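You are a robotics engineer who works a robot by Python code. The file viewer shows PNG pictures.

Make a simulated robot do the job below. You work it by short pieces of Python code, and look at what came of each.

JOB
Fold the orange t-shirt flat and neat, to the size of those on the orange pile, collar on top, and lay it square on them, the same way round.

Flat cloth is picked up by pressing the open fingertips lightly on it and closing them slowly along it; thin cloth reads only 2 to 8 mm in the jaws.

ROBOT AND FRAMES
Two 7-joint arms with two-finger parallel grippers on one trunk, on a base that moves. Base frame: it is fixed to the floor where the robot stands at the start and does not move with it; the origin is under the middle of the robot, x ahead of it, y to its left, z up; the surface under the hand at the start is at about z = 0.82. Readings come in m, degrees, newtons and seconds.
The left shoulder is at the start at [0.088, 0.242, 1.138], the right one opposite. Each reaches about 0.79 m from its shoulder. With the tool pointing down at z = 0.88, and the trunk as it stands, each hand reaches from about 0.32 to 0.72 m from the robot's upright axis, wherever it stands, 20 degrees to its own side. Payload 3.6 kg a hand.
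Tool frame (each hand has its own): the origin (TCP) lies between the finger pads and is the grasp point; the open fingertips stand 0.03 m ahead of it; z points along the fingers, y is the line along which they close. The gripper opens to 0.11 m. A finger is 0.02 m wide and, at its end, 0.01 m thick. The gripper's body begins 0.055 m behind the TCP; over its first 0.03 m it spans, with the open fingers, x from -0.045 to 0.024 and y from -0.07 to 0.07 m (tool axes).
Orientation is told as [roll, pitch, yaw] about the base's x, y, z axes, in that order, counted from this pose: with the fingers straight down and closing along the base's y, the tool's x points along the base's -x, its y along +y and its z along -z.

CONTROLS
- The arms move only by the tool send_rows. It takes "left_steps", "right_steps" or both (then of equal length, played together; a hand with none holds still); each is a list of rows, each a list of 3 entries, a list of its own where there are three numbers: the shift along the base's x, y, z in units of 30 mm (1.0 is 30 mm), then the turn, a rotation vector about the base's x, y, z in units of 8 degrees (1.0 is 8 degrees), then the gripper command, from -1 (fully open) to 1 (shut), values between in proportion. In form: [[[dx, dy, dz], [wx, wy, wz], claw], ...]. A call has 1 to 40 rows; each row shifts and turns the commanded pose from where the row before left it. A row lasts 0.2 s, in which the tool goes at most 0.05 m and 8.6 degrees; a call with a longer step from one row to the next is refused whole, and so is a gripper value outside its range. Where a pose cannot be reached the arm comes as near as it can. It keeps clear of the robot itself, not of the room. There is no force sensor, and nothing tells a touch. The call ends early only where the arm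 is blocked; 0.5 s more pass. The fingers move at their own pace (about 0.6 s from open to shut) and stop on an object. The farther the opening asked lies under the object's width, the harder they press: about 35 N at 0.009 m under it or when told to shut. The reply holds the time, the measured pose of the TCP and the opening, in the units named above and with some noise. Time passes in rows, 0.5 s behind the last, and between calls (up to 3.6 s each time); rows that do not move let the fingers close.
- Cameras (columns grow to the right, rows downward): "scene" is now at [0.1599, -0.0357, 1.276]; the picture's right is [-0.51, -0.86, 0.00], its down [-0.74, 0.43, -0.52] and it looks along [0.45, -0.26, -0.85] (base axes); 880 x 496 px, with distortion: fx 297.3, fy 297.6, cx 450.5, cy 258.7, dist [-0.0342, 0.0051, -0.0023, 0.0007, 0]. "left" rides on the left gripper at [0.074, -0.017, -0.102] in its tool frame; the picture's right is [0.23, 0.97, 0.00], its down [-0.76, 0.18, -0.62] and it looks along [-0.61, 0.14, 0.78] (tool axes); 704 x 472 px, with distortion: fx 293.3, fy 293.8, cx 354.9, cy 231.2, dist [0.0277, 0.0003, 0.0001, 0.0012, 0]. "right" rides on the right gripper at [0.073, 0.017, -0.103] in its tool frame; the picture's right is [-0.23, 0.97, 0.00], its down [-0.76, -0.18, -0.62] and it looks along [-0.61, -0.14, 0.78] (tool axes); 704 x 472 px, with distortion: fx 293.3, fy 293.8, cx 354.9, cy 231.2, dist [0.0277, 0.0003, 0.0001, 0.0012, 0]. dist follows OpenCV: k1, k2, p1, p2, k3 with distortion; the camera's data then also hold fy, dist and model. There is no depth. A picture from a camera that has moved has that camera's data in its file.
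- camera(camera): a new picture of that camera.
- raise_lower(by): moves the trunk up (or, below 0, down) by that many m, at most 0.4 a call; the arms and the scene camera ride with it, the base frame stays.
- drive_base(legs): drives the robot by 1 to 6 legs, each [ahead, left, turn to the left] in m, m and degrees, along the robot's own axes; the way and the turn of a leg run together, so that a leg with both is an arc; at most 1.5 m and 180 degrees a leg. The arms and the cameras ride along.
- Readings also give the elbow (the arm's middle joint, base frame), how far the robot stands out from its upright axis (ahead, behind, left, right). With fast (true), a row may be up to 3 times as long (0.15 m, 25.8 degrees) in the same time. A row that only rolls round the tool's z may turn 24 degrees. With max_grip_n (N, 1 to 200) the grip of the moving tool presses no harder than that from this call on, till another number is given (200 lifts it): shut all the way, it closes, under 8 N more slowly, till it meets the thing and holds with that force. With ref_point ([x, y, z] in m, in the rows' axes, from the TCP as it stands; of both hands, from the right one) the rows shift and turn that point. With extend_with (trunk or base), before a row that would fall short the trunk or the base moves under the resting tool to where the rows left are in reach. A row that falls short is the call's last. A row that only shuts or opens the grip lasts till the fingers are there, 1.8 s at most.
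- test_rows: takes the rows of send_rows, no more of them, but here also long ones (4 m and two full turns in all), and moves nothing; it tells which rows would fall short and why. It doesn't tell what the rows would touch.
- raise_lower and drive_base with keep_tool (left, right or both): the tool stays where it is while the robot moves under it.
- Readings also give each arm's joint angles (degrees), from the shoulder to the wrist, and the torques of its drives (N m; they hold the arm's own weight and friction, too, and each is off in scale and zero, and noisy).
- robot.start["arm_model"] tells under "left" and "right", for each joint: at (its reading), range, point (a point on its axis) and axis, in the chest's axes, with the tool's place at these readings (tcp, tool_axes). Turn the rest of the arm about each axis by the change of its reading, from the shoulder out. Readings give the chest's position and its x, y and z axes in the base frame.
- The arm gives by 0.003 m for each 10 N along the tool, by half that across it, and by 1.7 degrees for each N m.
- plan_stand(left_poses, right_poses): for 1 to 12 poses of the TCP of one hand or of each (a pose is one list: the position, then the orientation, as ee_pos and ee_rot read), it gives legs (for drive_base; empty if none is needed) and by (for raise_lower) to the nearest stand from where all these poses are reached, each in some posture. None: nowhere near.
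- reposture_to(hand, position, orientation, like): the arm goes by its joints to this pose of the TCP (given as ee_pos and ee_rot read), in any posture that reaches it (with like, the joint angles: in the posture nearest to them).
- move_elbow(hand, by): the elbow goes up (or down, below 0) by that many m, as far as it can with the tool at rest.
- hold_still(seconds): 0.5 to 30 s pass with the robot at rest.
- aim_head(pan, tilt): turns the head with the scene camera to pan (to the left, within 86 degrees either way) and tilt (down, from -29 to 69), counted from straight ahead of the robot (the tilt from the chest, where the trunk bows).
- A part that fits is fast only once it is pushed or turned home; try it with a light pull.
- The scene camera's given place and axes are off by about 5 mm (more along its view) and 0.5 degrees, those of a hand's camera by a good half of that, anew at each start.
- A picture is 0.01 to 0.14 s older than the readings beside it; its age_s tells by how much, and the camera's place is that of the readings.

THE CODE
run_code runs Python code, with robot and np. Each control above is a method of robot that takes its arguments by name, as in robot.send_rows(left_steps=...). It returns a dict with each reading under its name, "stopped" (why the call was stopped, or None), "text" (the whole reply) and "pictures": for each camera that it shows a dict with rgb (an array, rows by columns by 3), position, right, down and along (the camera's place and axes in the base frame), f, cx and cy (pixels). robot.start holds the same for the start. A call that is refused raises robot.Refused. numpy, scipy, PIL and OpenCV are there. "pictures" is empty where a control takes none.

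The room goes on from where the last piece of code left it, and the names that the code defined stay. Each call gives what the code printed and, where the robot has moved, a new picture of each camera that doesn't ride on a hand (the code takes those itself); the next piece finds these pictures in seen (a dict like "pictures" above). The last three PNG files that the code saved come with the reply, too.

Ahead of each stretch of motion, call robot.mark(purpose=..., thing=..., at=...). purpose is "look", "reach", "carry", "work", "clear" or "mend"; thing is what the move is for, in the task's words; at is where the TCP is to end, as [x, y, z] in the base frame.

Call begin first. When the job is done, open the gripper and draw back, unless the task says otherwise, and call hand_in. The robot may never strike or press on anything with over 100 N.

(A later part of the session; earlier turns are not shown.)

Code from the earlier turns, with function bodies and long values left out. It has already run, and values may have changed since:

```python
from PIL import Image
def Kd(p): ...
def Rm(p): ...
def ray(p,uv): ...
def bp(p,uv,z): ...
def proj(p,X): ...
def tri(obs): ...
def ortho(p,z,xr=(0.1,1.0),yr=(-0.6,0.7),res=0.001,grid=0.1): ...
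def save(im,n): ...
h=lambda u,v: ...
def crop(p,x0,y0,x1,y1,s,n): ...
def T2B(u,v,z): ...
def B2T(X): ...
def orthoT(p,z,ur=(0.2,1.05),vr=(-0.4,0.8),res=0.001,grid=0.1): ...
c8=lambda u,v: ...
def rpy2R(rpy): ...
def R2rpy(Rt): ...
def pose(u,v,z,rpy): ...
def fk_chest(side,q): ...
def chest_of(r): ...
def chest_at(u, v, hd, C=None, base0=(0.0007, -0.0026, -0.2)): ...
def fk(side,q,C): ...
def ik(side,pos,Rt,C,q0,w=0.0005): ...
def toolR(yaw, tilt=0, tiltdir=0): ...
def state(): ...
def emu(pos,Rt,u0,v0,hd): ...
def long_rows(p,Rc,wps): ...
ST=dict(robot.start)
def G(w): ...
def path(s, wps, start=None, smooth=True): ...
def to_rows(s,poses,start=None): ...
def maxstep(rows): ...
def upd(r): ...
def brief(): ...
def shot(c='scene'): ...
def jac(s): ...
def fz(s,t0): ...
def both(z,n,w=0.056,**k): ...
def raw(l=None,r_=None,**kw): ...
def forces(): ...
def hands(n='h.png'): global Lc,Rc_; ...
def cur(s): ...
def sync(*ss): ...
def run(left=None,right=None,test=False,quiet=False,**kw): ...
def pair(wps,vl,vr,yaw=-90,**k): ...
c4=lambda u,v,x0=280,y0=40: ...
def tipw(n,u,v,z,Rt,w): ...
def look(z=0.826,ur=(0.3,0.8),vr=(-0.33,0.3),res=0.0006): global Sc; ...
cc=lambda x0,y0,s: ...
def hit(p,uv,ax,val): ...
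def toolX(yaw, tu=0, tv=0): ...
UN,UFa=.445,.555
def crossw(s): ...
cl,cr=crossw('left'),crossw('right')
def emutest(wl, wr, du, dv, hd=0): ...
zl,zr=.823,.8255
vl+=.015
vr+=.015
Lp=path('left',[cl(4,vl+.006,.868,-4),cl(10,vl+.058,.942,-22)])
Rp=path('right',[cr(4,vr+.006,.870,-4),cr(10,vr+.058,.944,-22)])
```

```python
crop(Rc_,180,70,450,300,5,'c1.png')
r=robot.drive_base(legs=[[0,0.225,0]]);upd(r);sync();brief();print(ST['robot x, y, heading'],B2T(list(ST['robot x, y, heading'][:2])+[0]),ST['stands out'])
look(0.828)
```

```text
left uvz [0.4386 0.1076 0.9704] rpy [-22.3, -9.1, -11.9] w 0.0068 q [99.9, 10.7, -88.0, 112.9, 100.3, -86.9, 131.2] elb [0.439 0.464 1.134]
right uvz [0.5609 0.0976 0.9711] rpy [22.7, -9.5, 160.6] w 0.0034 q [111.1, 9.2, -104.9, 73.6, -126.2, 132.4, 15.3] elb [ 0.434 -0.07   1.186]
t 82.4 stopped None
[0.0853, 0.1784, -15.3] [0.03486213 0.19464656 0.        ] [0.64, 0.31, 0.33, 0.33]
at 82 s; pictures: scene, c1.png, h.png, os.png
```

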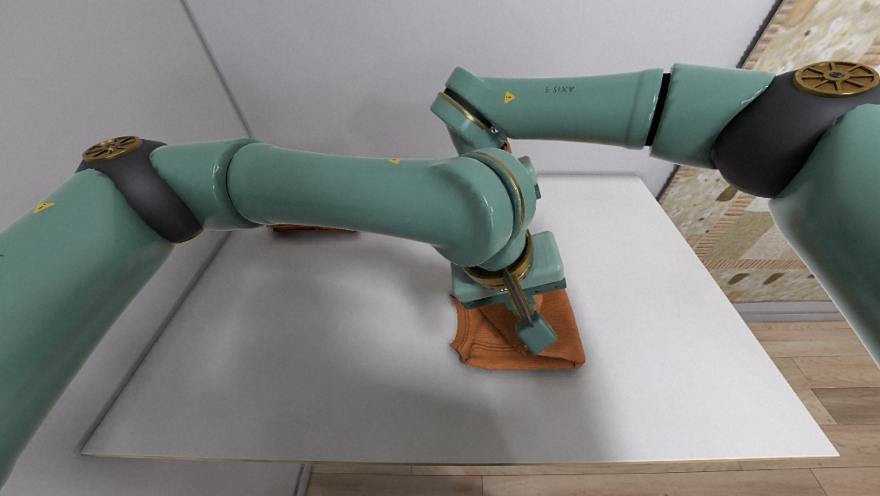

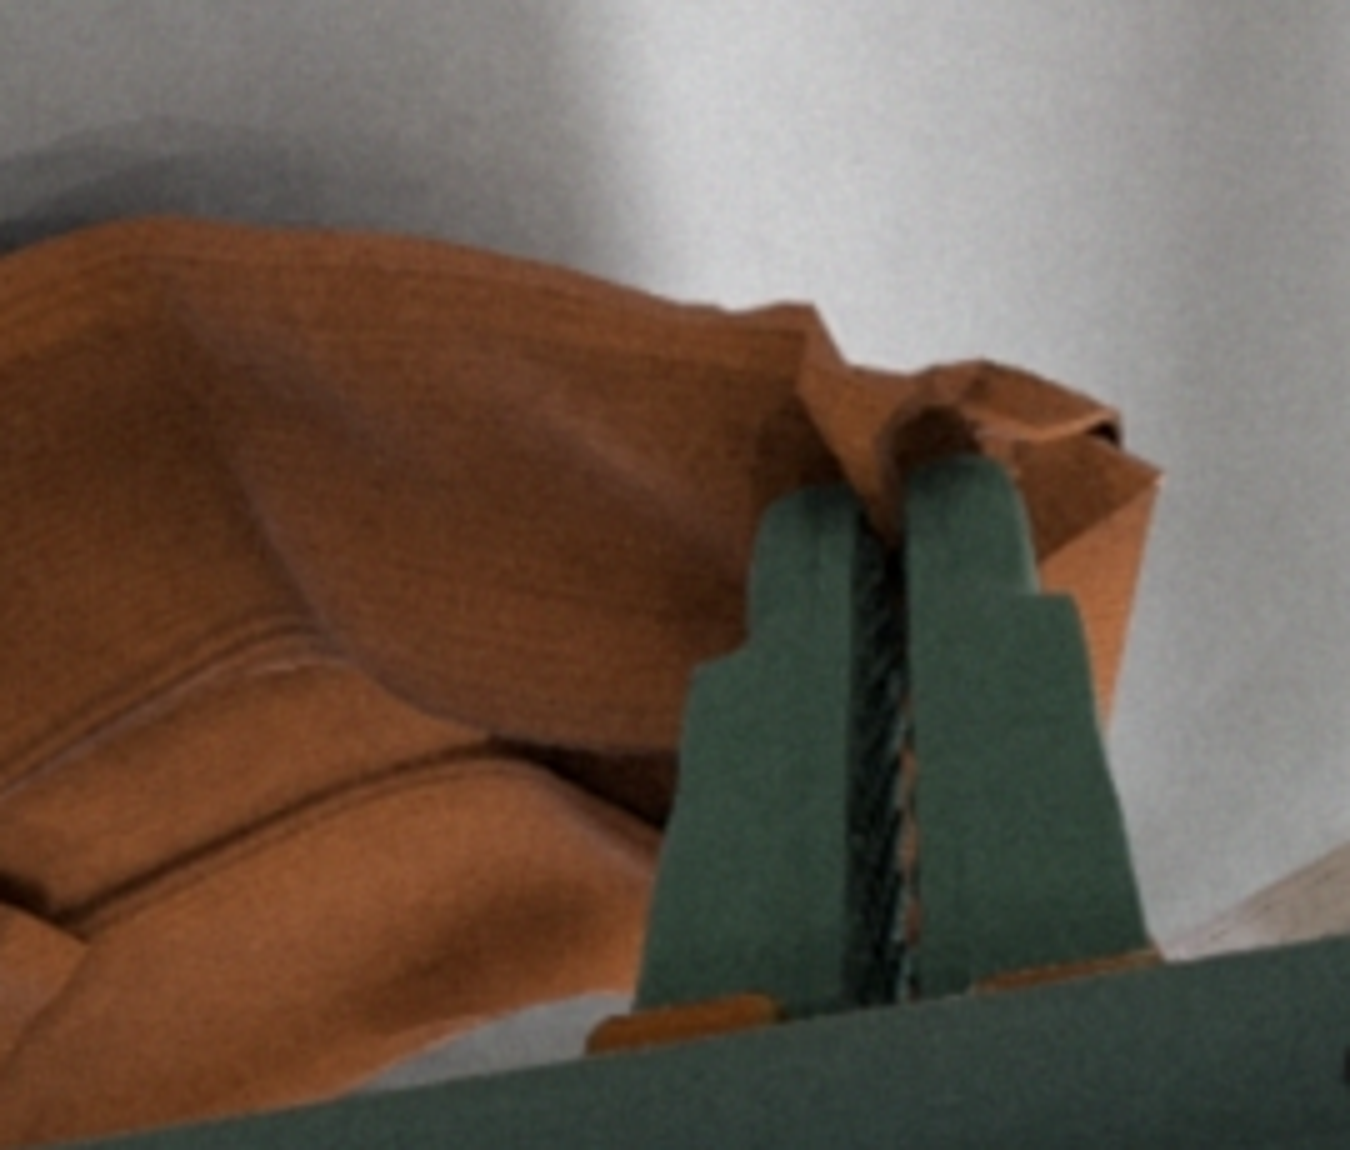

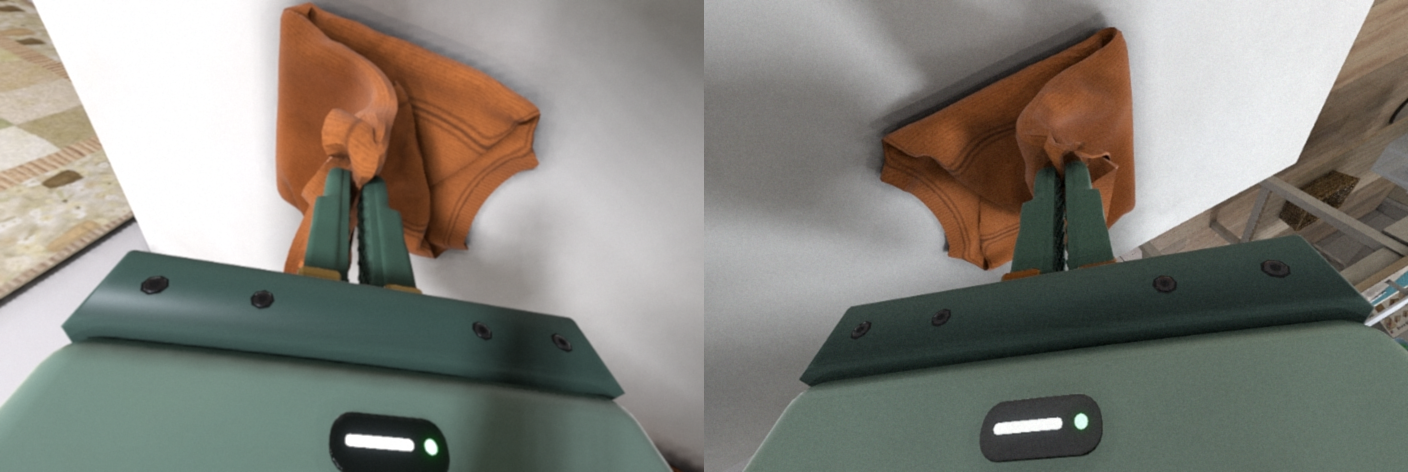

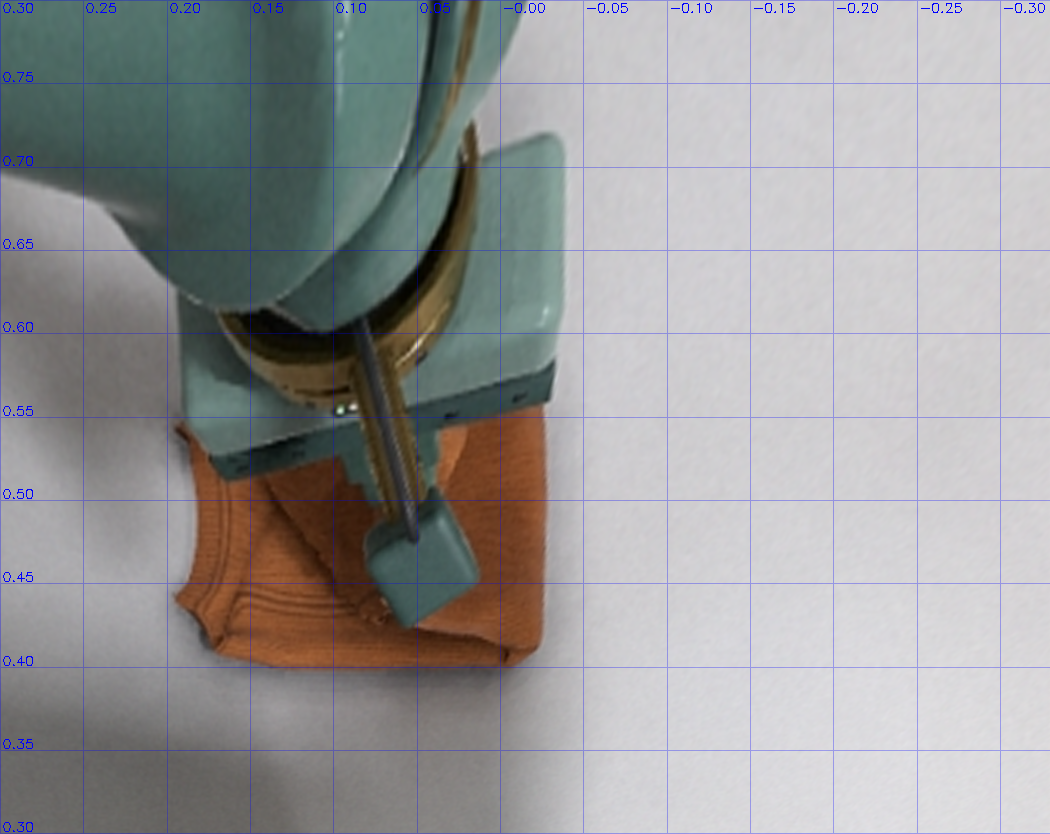

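```python
UN,UFa=.442,.558
cl,cr=crossw('left'),crossw('right')
Lp=path('left',[cl(4,.120,.897,-31),cl(9,.140,.852,-40)]);Rp=path('right',[cr(4,.110,.899,-31),cr(9,.130,.854,-40)])
if run(Lp,Rp,test=True):
    run(Lp,Rp);look(0.835)
```

```text
{'left_steps': (0.0183, 2.97), 'right_steps': (0.0179, 2.85)} every row is in reach
left uvz [0.4369 0.1582 0.8744] rpy [-40.4, -7.8, -9.1] w 0.0066 q [74.8, 30.3, -87.2, 122.6, 69.1, -63.3, 115.8] elb [0.382 0.567 1.014]
right uvz [0.5633 0.1491 0.8767] rpy [40.2, -7.9, 158.1] w 0.0034 q [100.1, -16.2, -122.4, 43.2, -130.0, 135.7, 8.3] elb [0.418 0.062 1.118]
t 85.2 stopped None
at 85 s; pictures: scene, h.png, os.png
```

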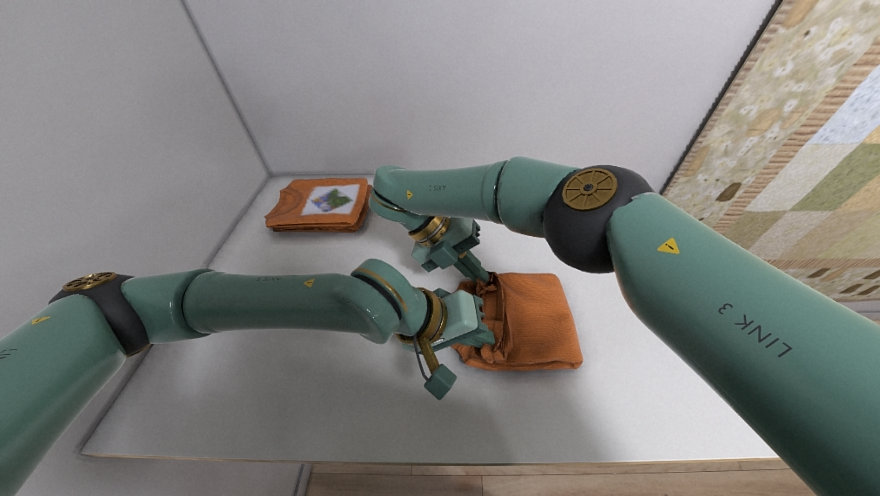

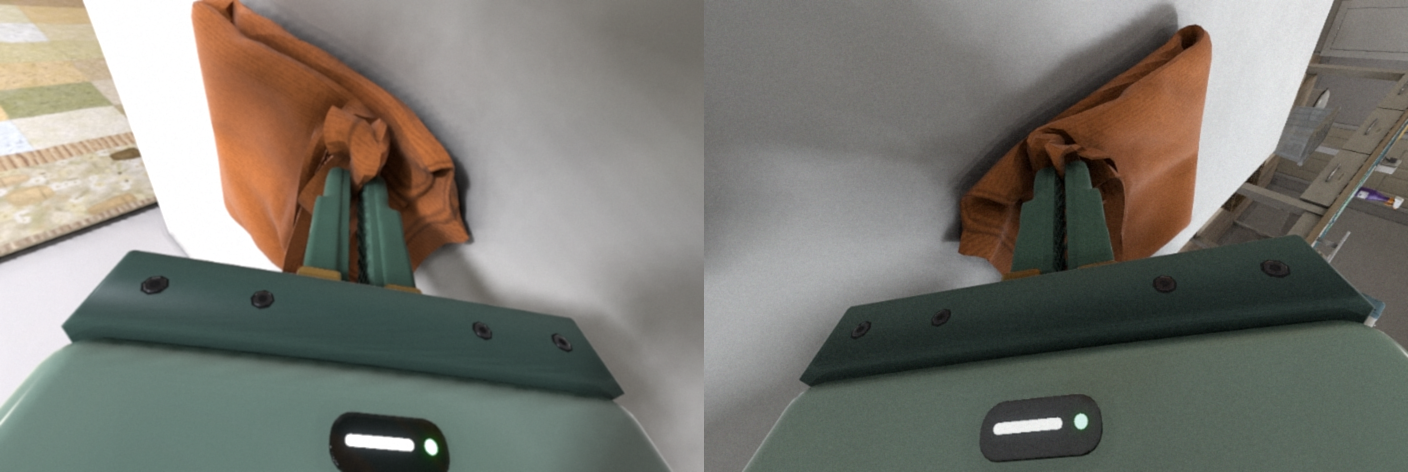

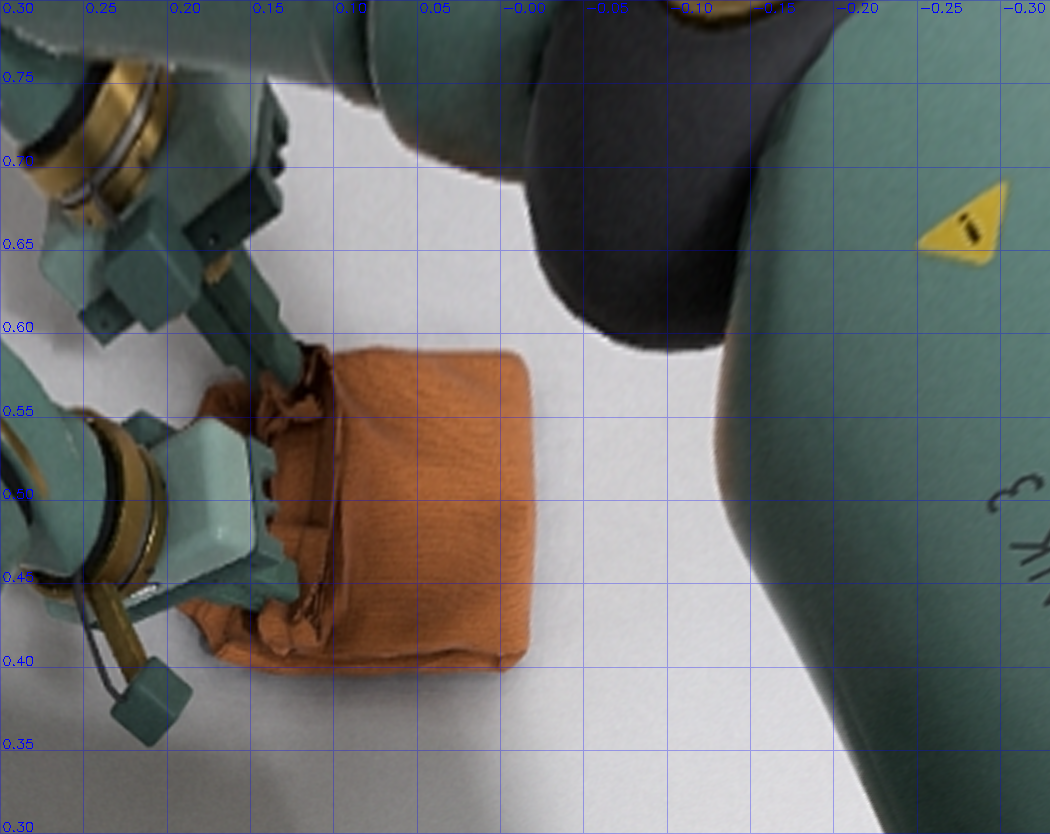

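```python
crop(Sc,430,245,600,385,8,'c0.png')
robot.mark(purpose="clear",thing="orange t-shirt: hem",at=list(map(float,T2B(UN,.165,.93))))
Lp=path('left',[cl(2,.141,.852,-40,.02),cl(6,.170,.872,-27,.02),cl(10,.16,.905,-12,.02)]);Rp=path('right',[cr(2,.131,.854,-40,.018),cr(6,.160,.874,-27,.018),cr(10,.15,.907,-12,.018)])
if run(Lp,Rp,test=True):
    run(Lp,Rp);look(0.835);crop(Sc,430,245,600,385,8,'c1.png')
```

```text
{'left_steps': (0.0132, 4.92), 'right_steps': (0.0132, 4.92)} every row is in reach
left uvz [0.4362 0.1659 0.9333] rpy [-12.3, -9.9, -13.2] w 0.0203 q [100.5, 15.9, -93.8, 118.0, 102.5, -92.3, 132.7] elb [0.435 0.492 1.134]
right uvz [0.5629 0.1562 0.9355] rpy [11.9, -9.6, 162.4] w 0.0178 q [103.5, 5.1, -97.9, 68.7, -123.5, 122.2, 22.2] elb [ 0.439 -0.048  1.148]
t 92.9 stopped None
at 93 s; pictures: scene, h.png, os.png, c1.png
```

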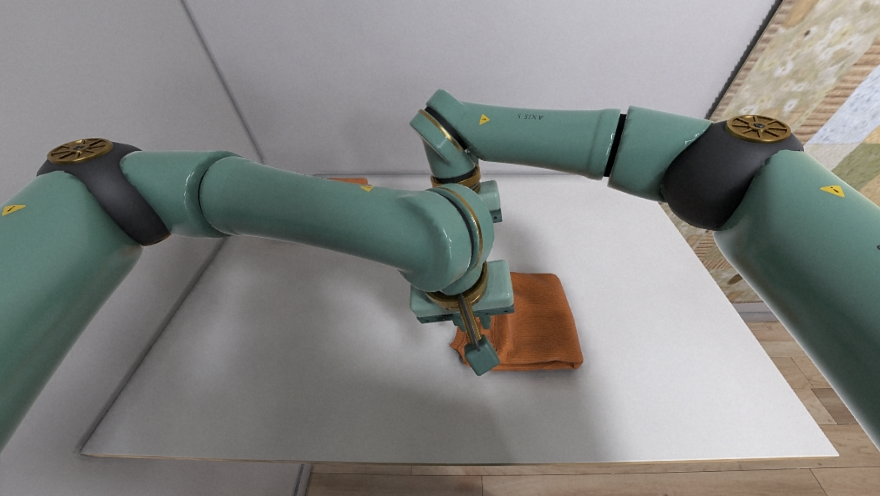

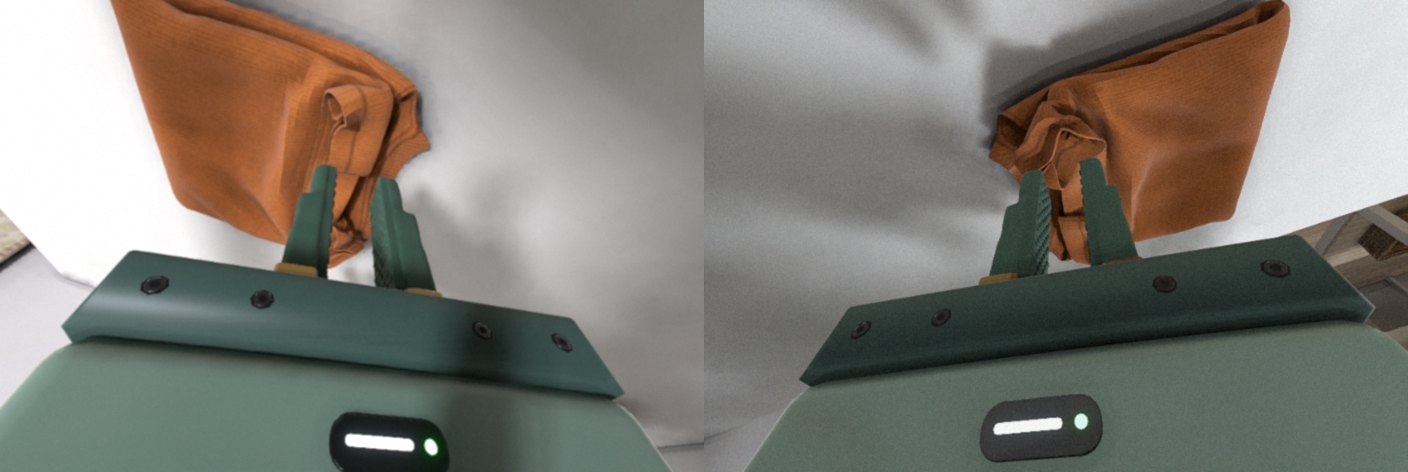

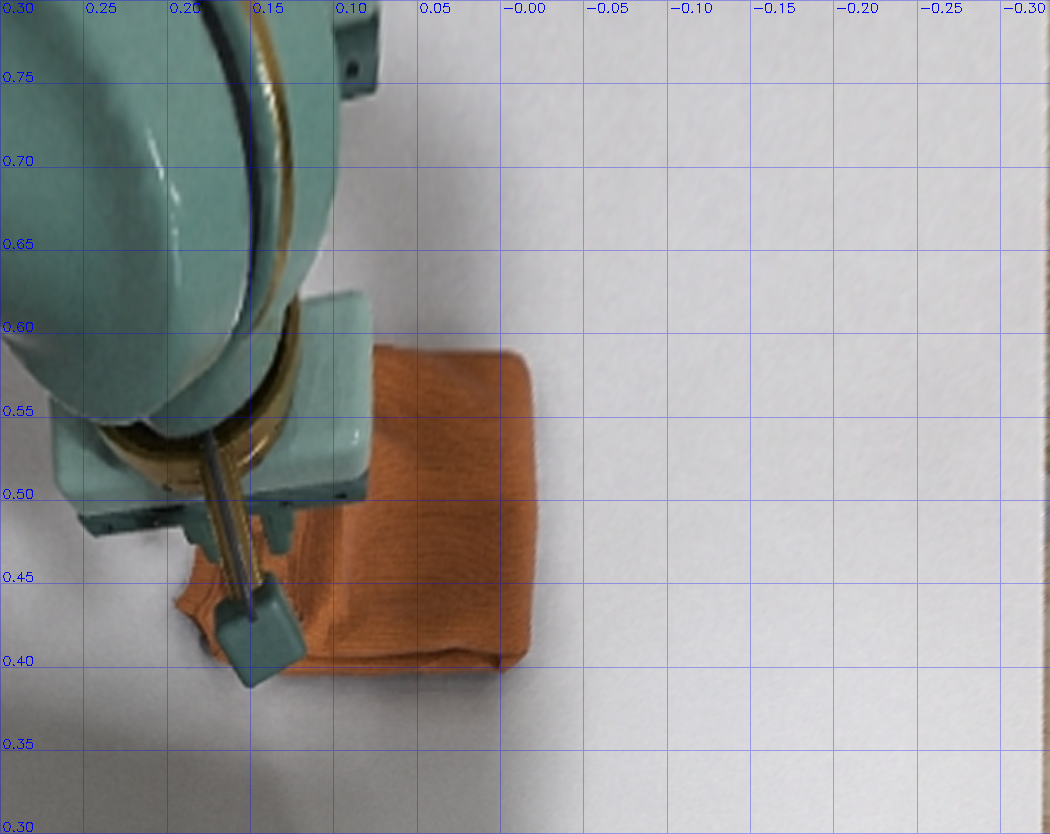

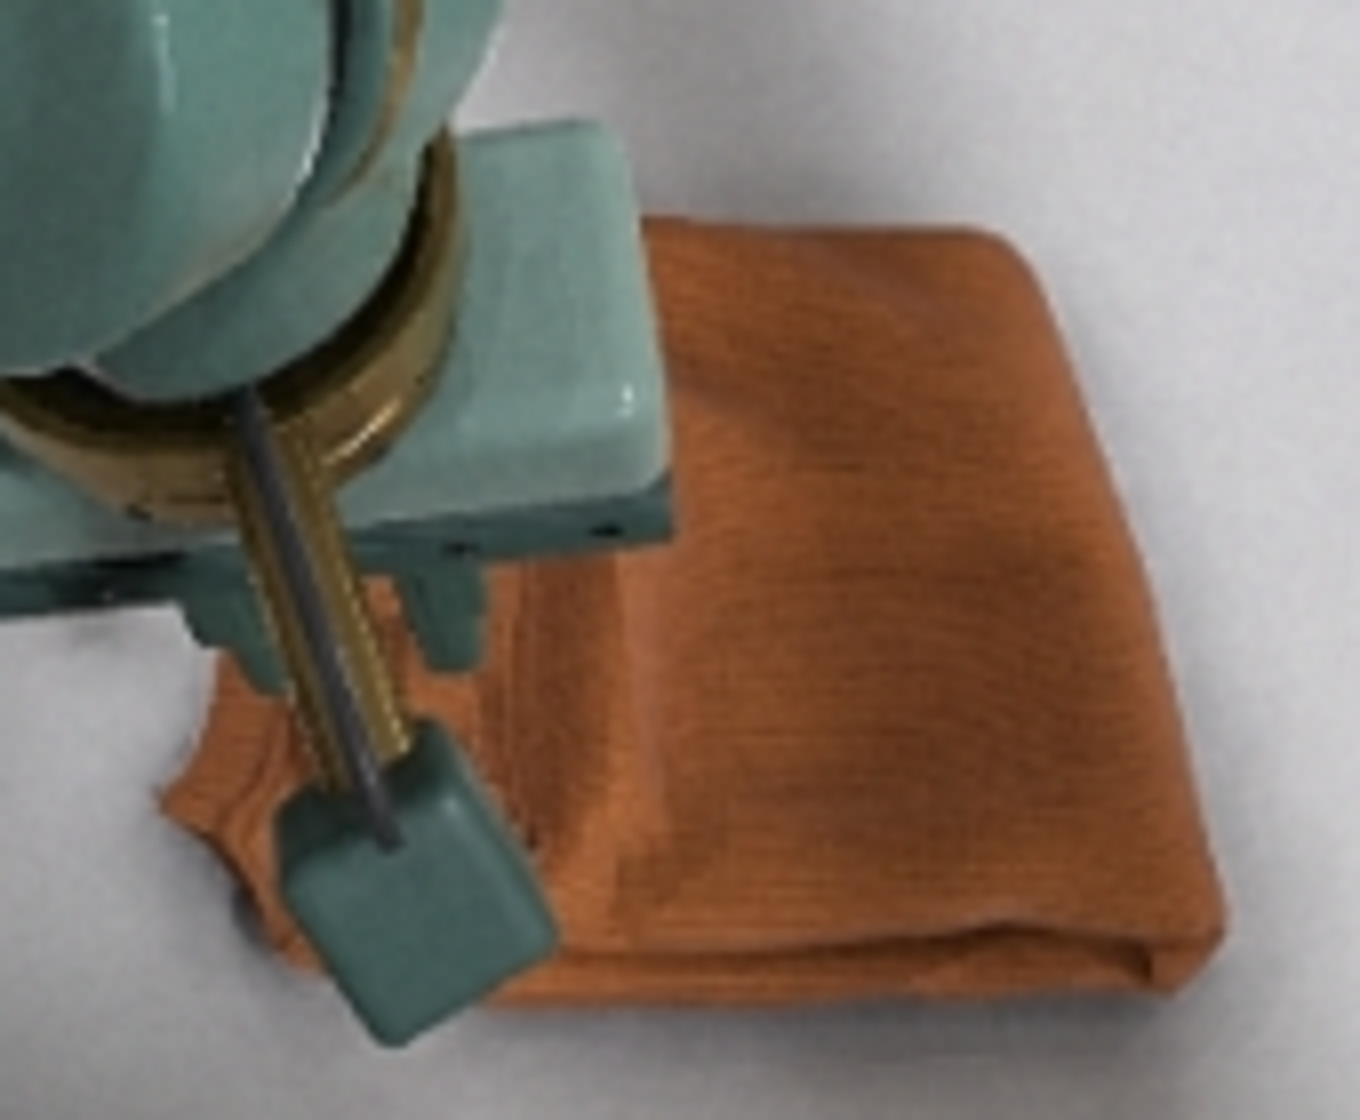

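```python
crop(Lc,230,20,450,280,5,'c0.png');crop(Rc_,270,20,490,280,5,'c1.png')
save(np.hstack([orthoT(Lc,0.845,(0.37,0.62),(-0.04,0.22),0.0004,0.02),orthoT(Rc_,0.845,(0.37,0.62),(-0.04,0.22),0.0004,0.02)]),'oh.png')
```

```text
at 93 s; pictures: c0.png, c1.png, oh.png
```

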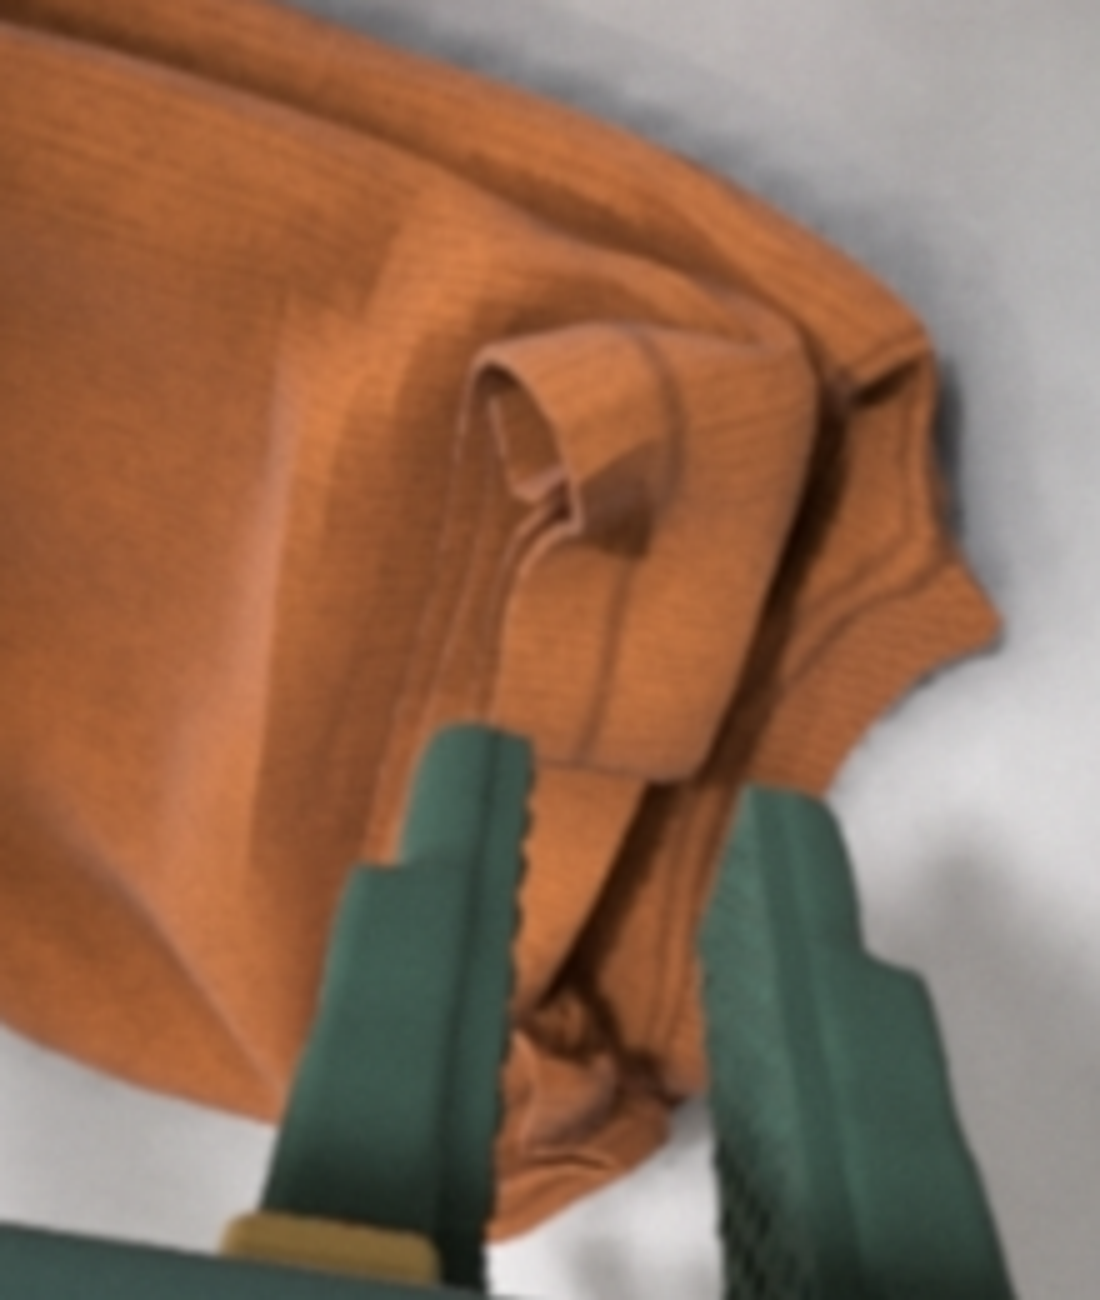

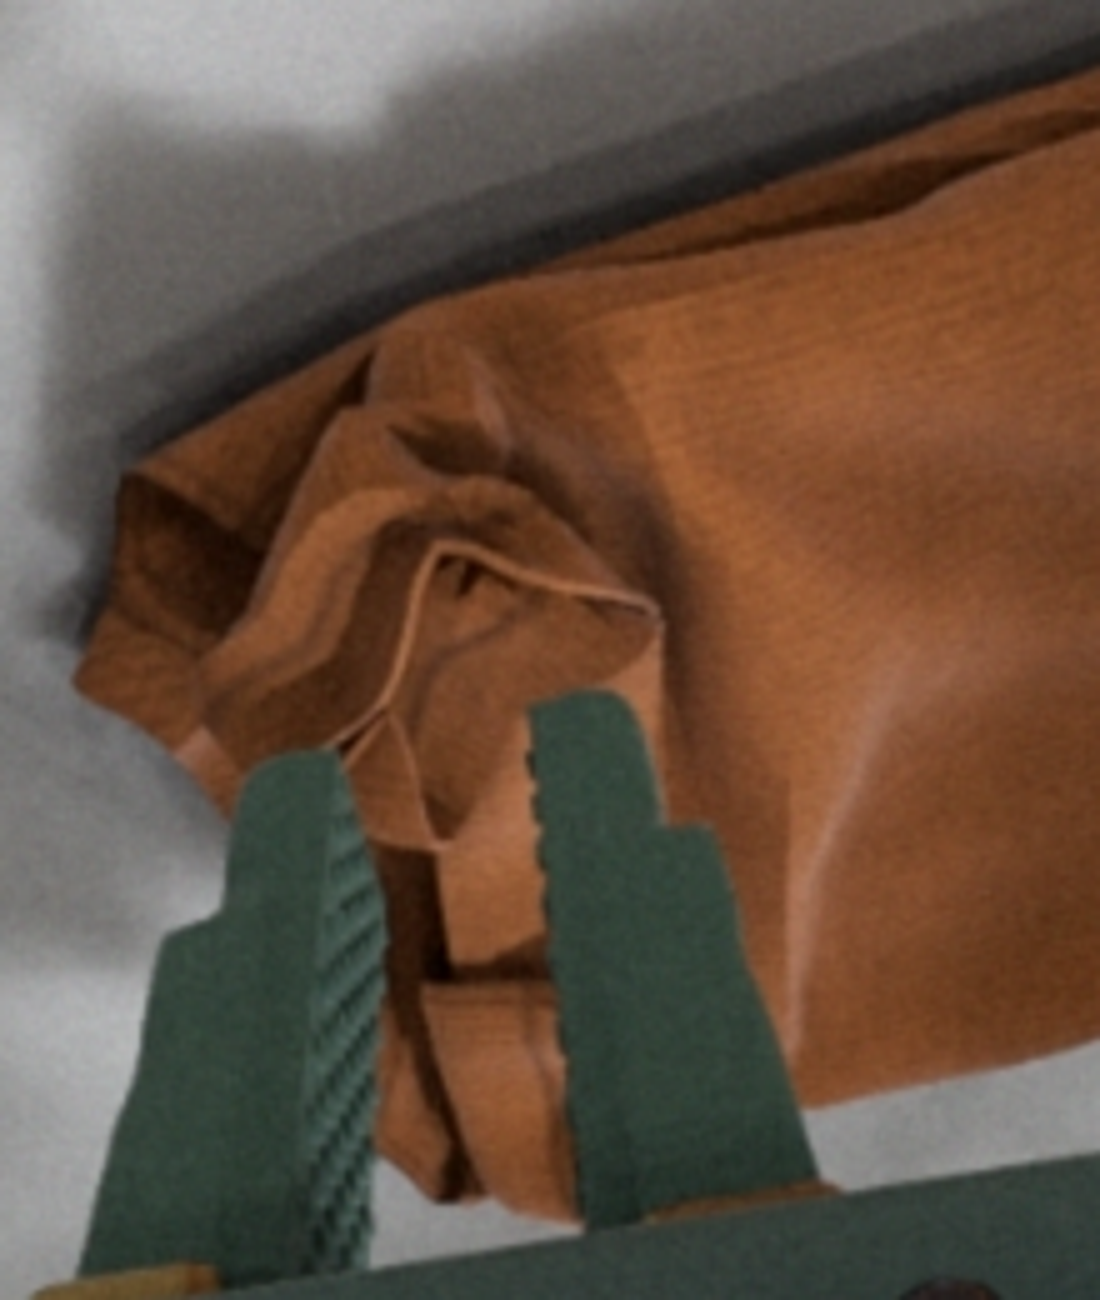

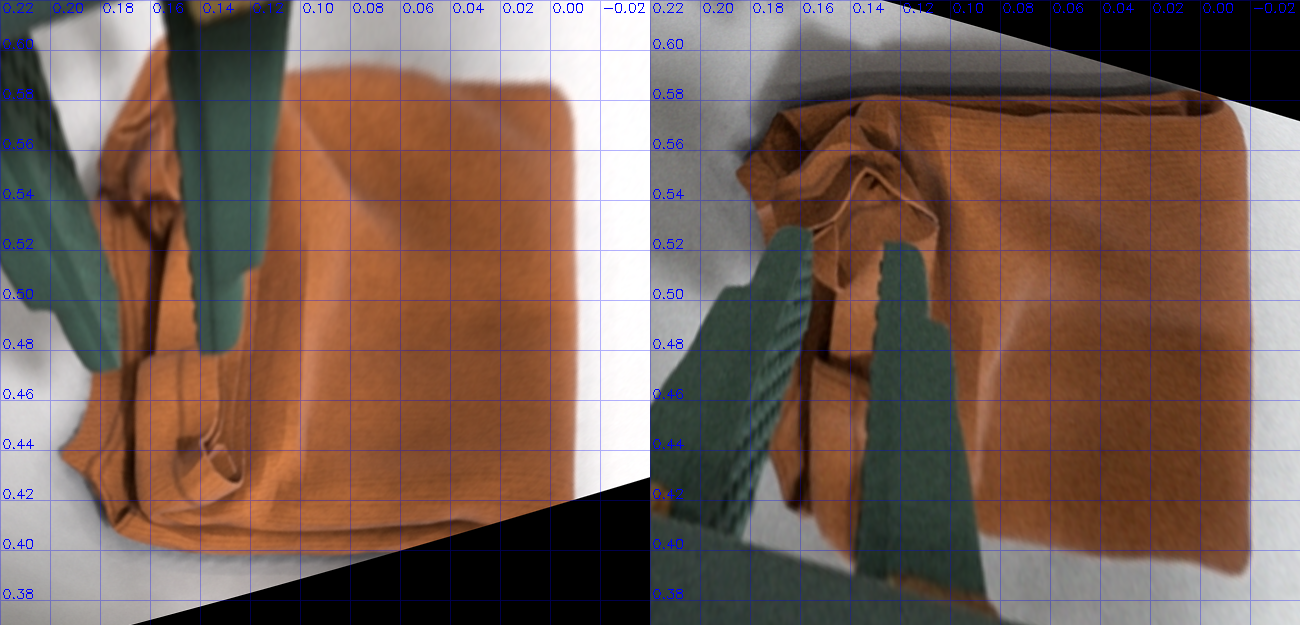

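```python
robot.mark(purpose="work",thing="orange t-shirt: smooth the hem flat",at=list(map(float,T2B(UN,.205,.875))))
UN,UFa=.440,.552
cl,cr=crossw('left'),crossw('right')
Lp=path('left',[cl(5,.102,.885,3),cl(9,.100,.846,4),cl(14,.15,.845,0),cl(20,.205,.841,-8),cl(24,.215,.895,-6)])
Rp=path('right',[cr(5,.085,.887,3),cr(9,.083,.849,4),cr(14,.138,.848,0),cr(20,.195,.844,-8),cr(24,.205,.897,-6)])
if run(Lp,Rp,test=True):
    run(Lp,Rp);look(0.84);crop(Lc,130,0,430,280,4,'c0.png');crop(Rc_,290,0,590,280,4,'c1.png')
    save(np.hstack([np.array(Image.open('c0.png')),np.array(Image.open('c1.png'))]),'c2.png')
    save(np.hstack([orthoT(Lc,0.84,(0.37,0.62),(-0.04,0.24),0.0004,0.02),orthoT(Rc_,0.84,(0.37,0.62),(-0.04,0.24),0.0004,0.02)]),'oh.png');save(orthoT(Sc,0.84,(0.3,0.7),(-0.1,0.3),0.0005,0.05),'os.png')
```

```text
{'left_steps': (0.0197, 3.99), 'right_steps': (0.0218, 3.99)} every row is in reach
left uvz [0.4343 0.2177 0.9243] rpy [-6.1, -10.1, -14.4] w 0.0 q [104.3, 21.6, -98.8, 122.9, 105.1, -93.6, 131.7] elb [0.428 0.522 1.152]
right uvz [0.5571 0.2083 0.9266] rpy [6.1, -10.0, 163.4] w 0.0 q [99.7, -0.4, -93.2, 63.6, -123.4, 118.7, 24.6] elb [ 0.437 -0.018  1.13 ]
t 98.2 stopped None
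at 98 s; pictures: scene, c1.png, oh.png, os.png
```

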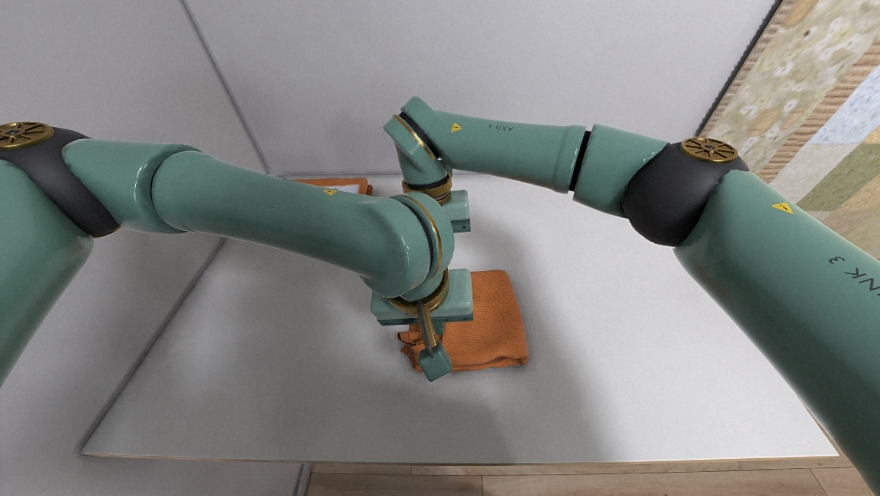

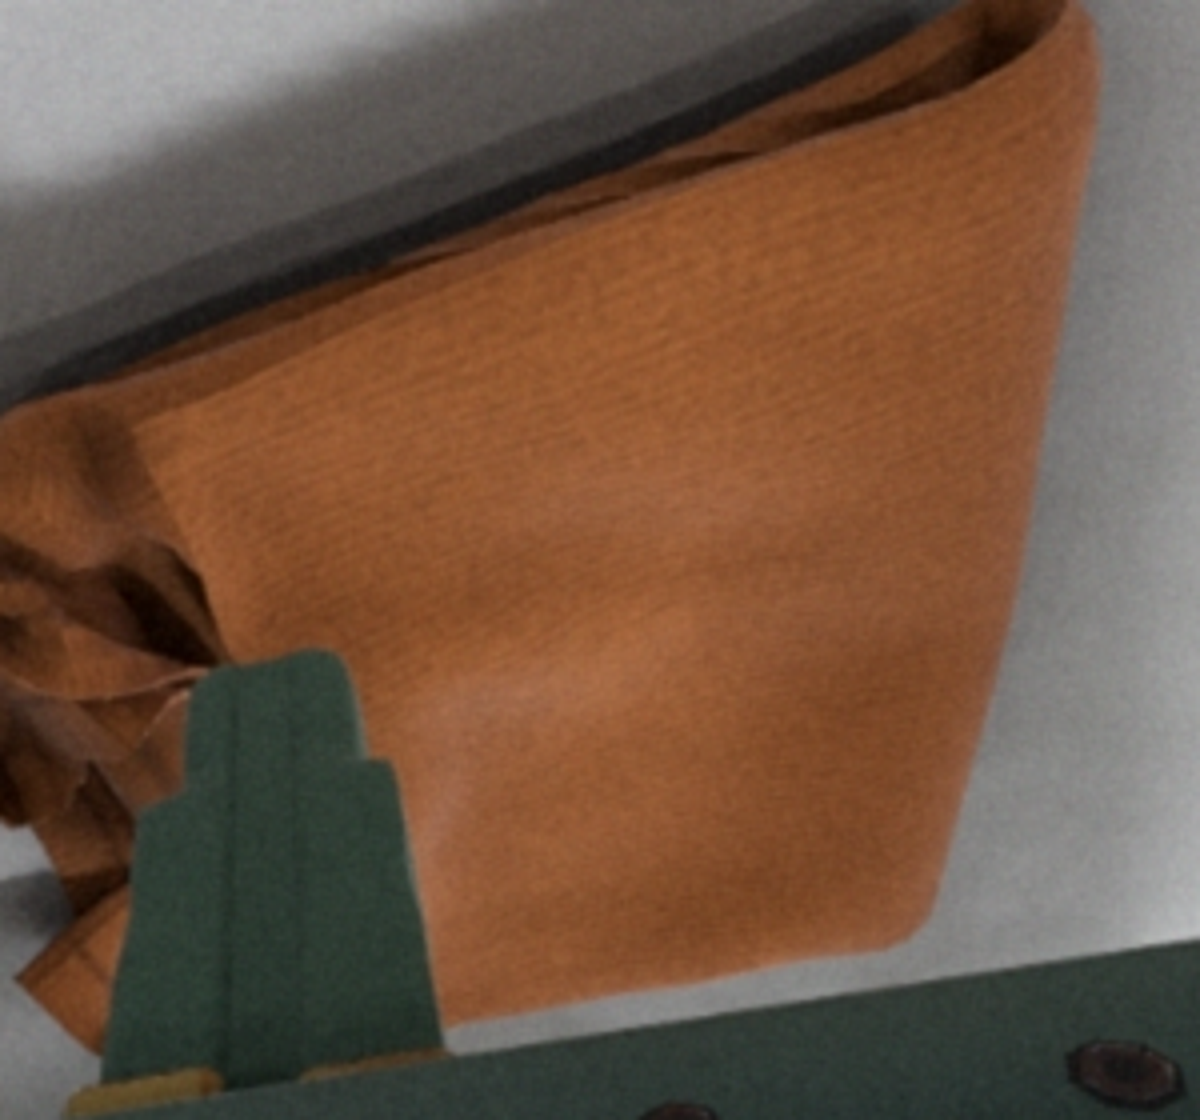

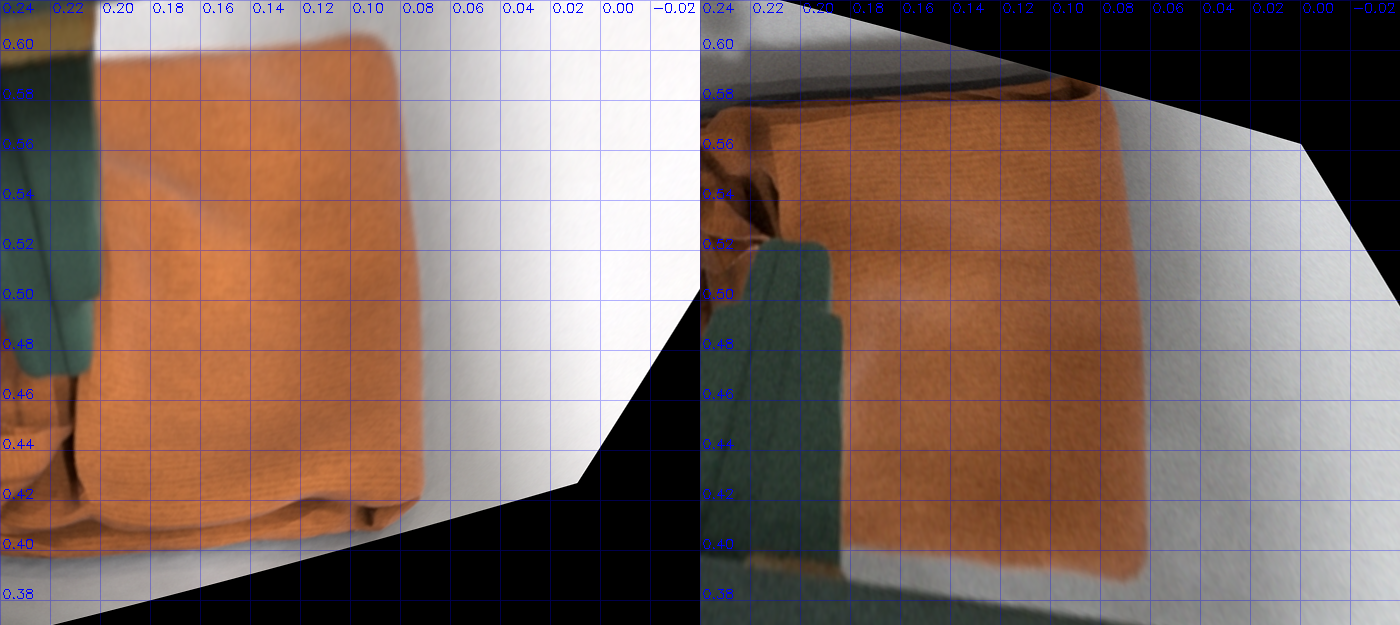

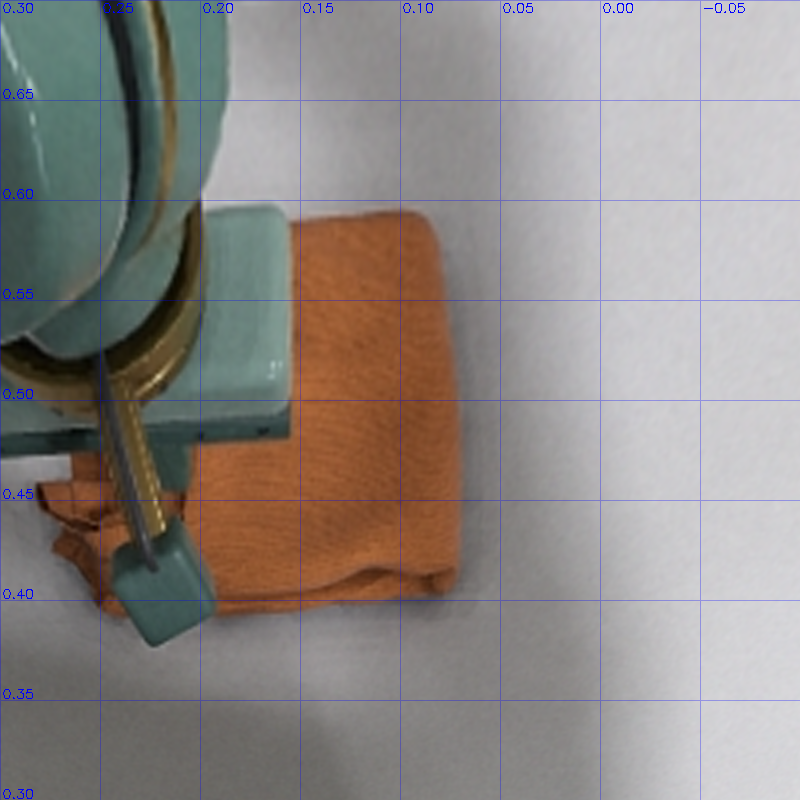

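```python
crop(Lc,260,40,560,320,4,'c0.png');crop(Rc_,160,40,460,320,4,'c1.png')
save(np.hstack([orthoT(Lc,0.842,(0.36,0.62),(0.05,0.33),0.0004,0.02),orthoT(Rc_,0.842,(0.36,0.62),(0.05,0.33),0.0004,0.02)]),'oh.png')
```

```text
at 98 s; pictures: c0.png, c1.png, oh.png
```

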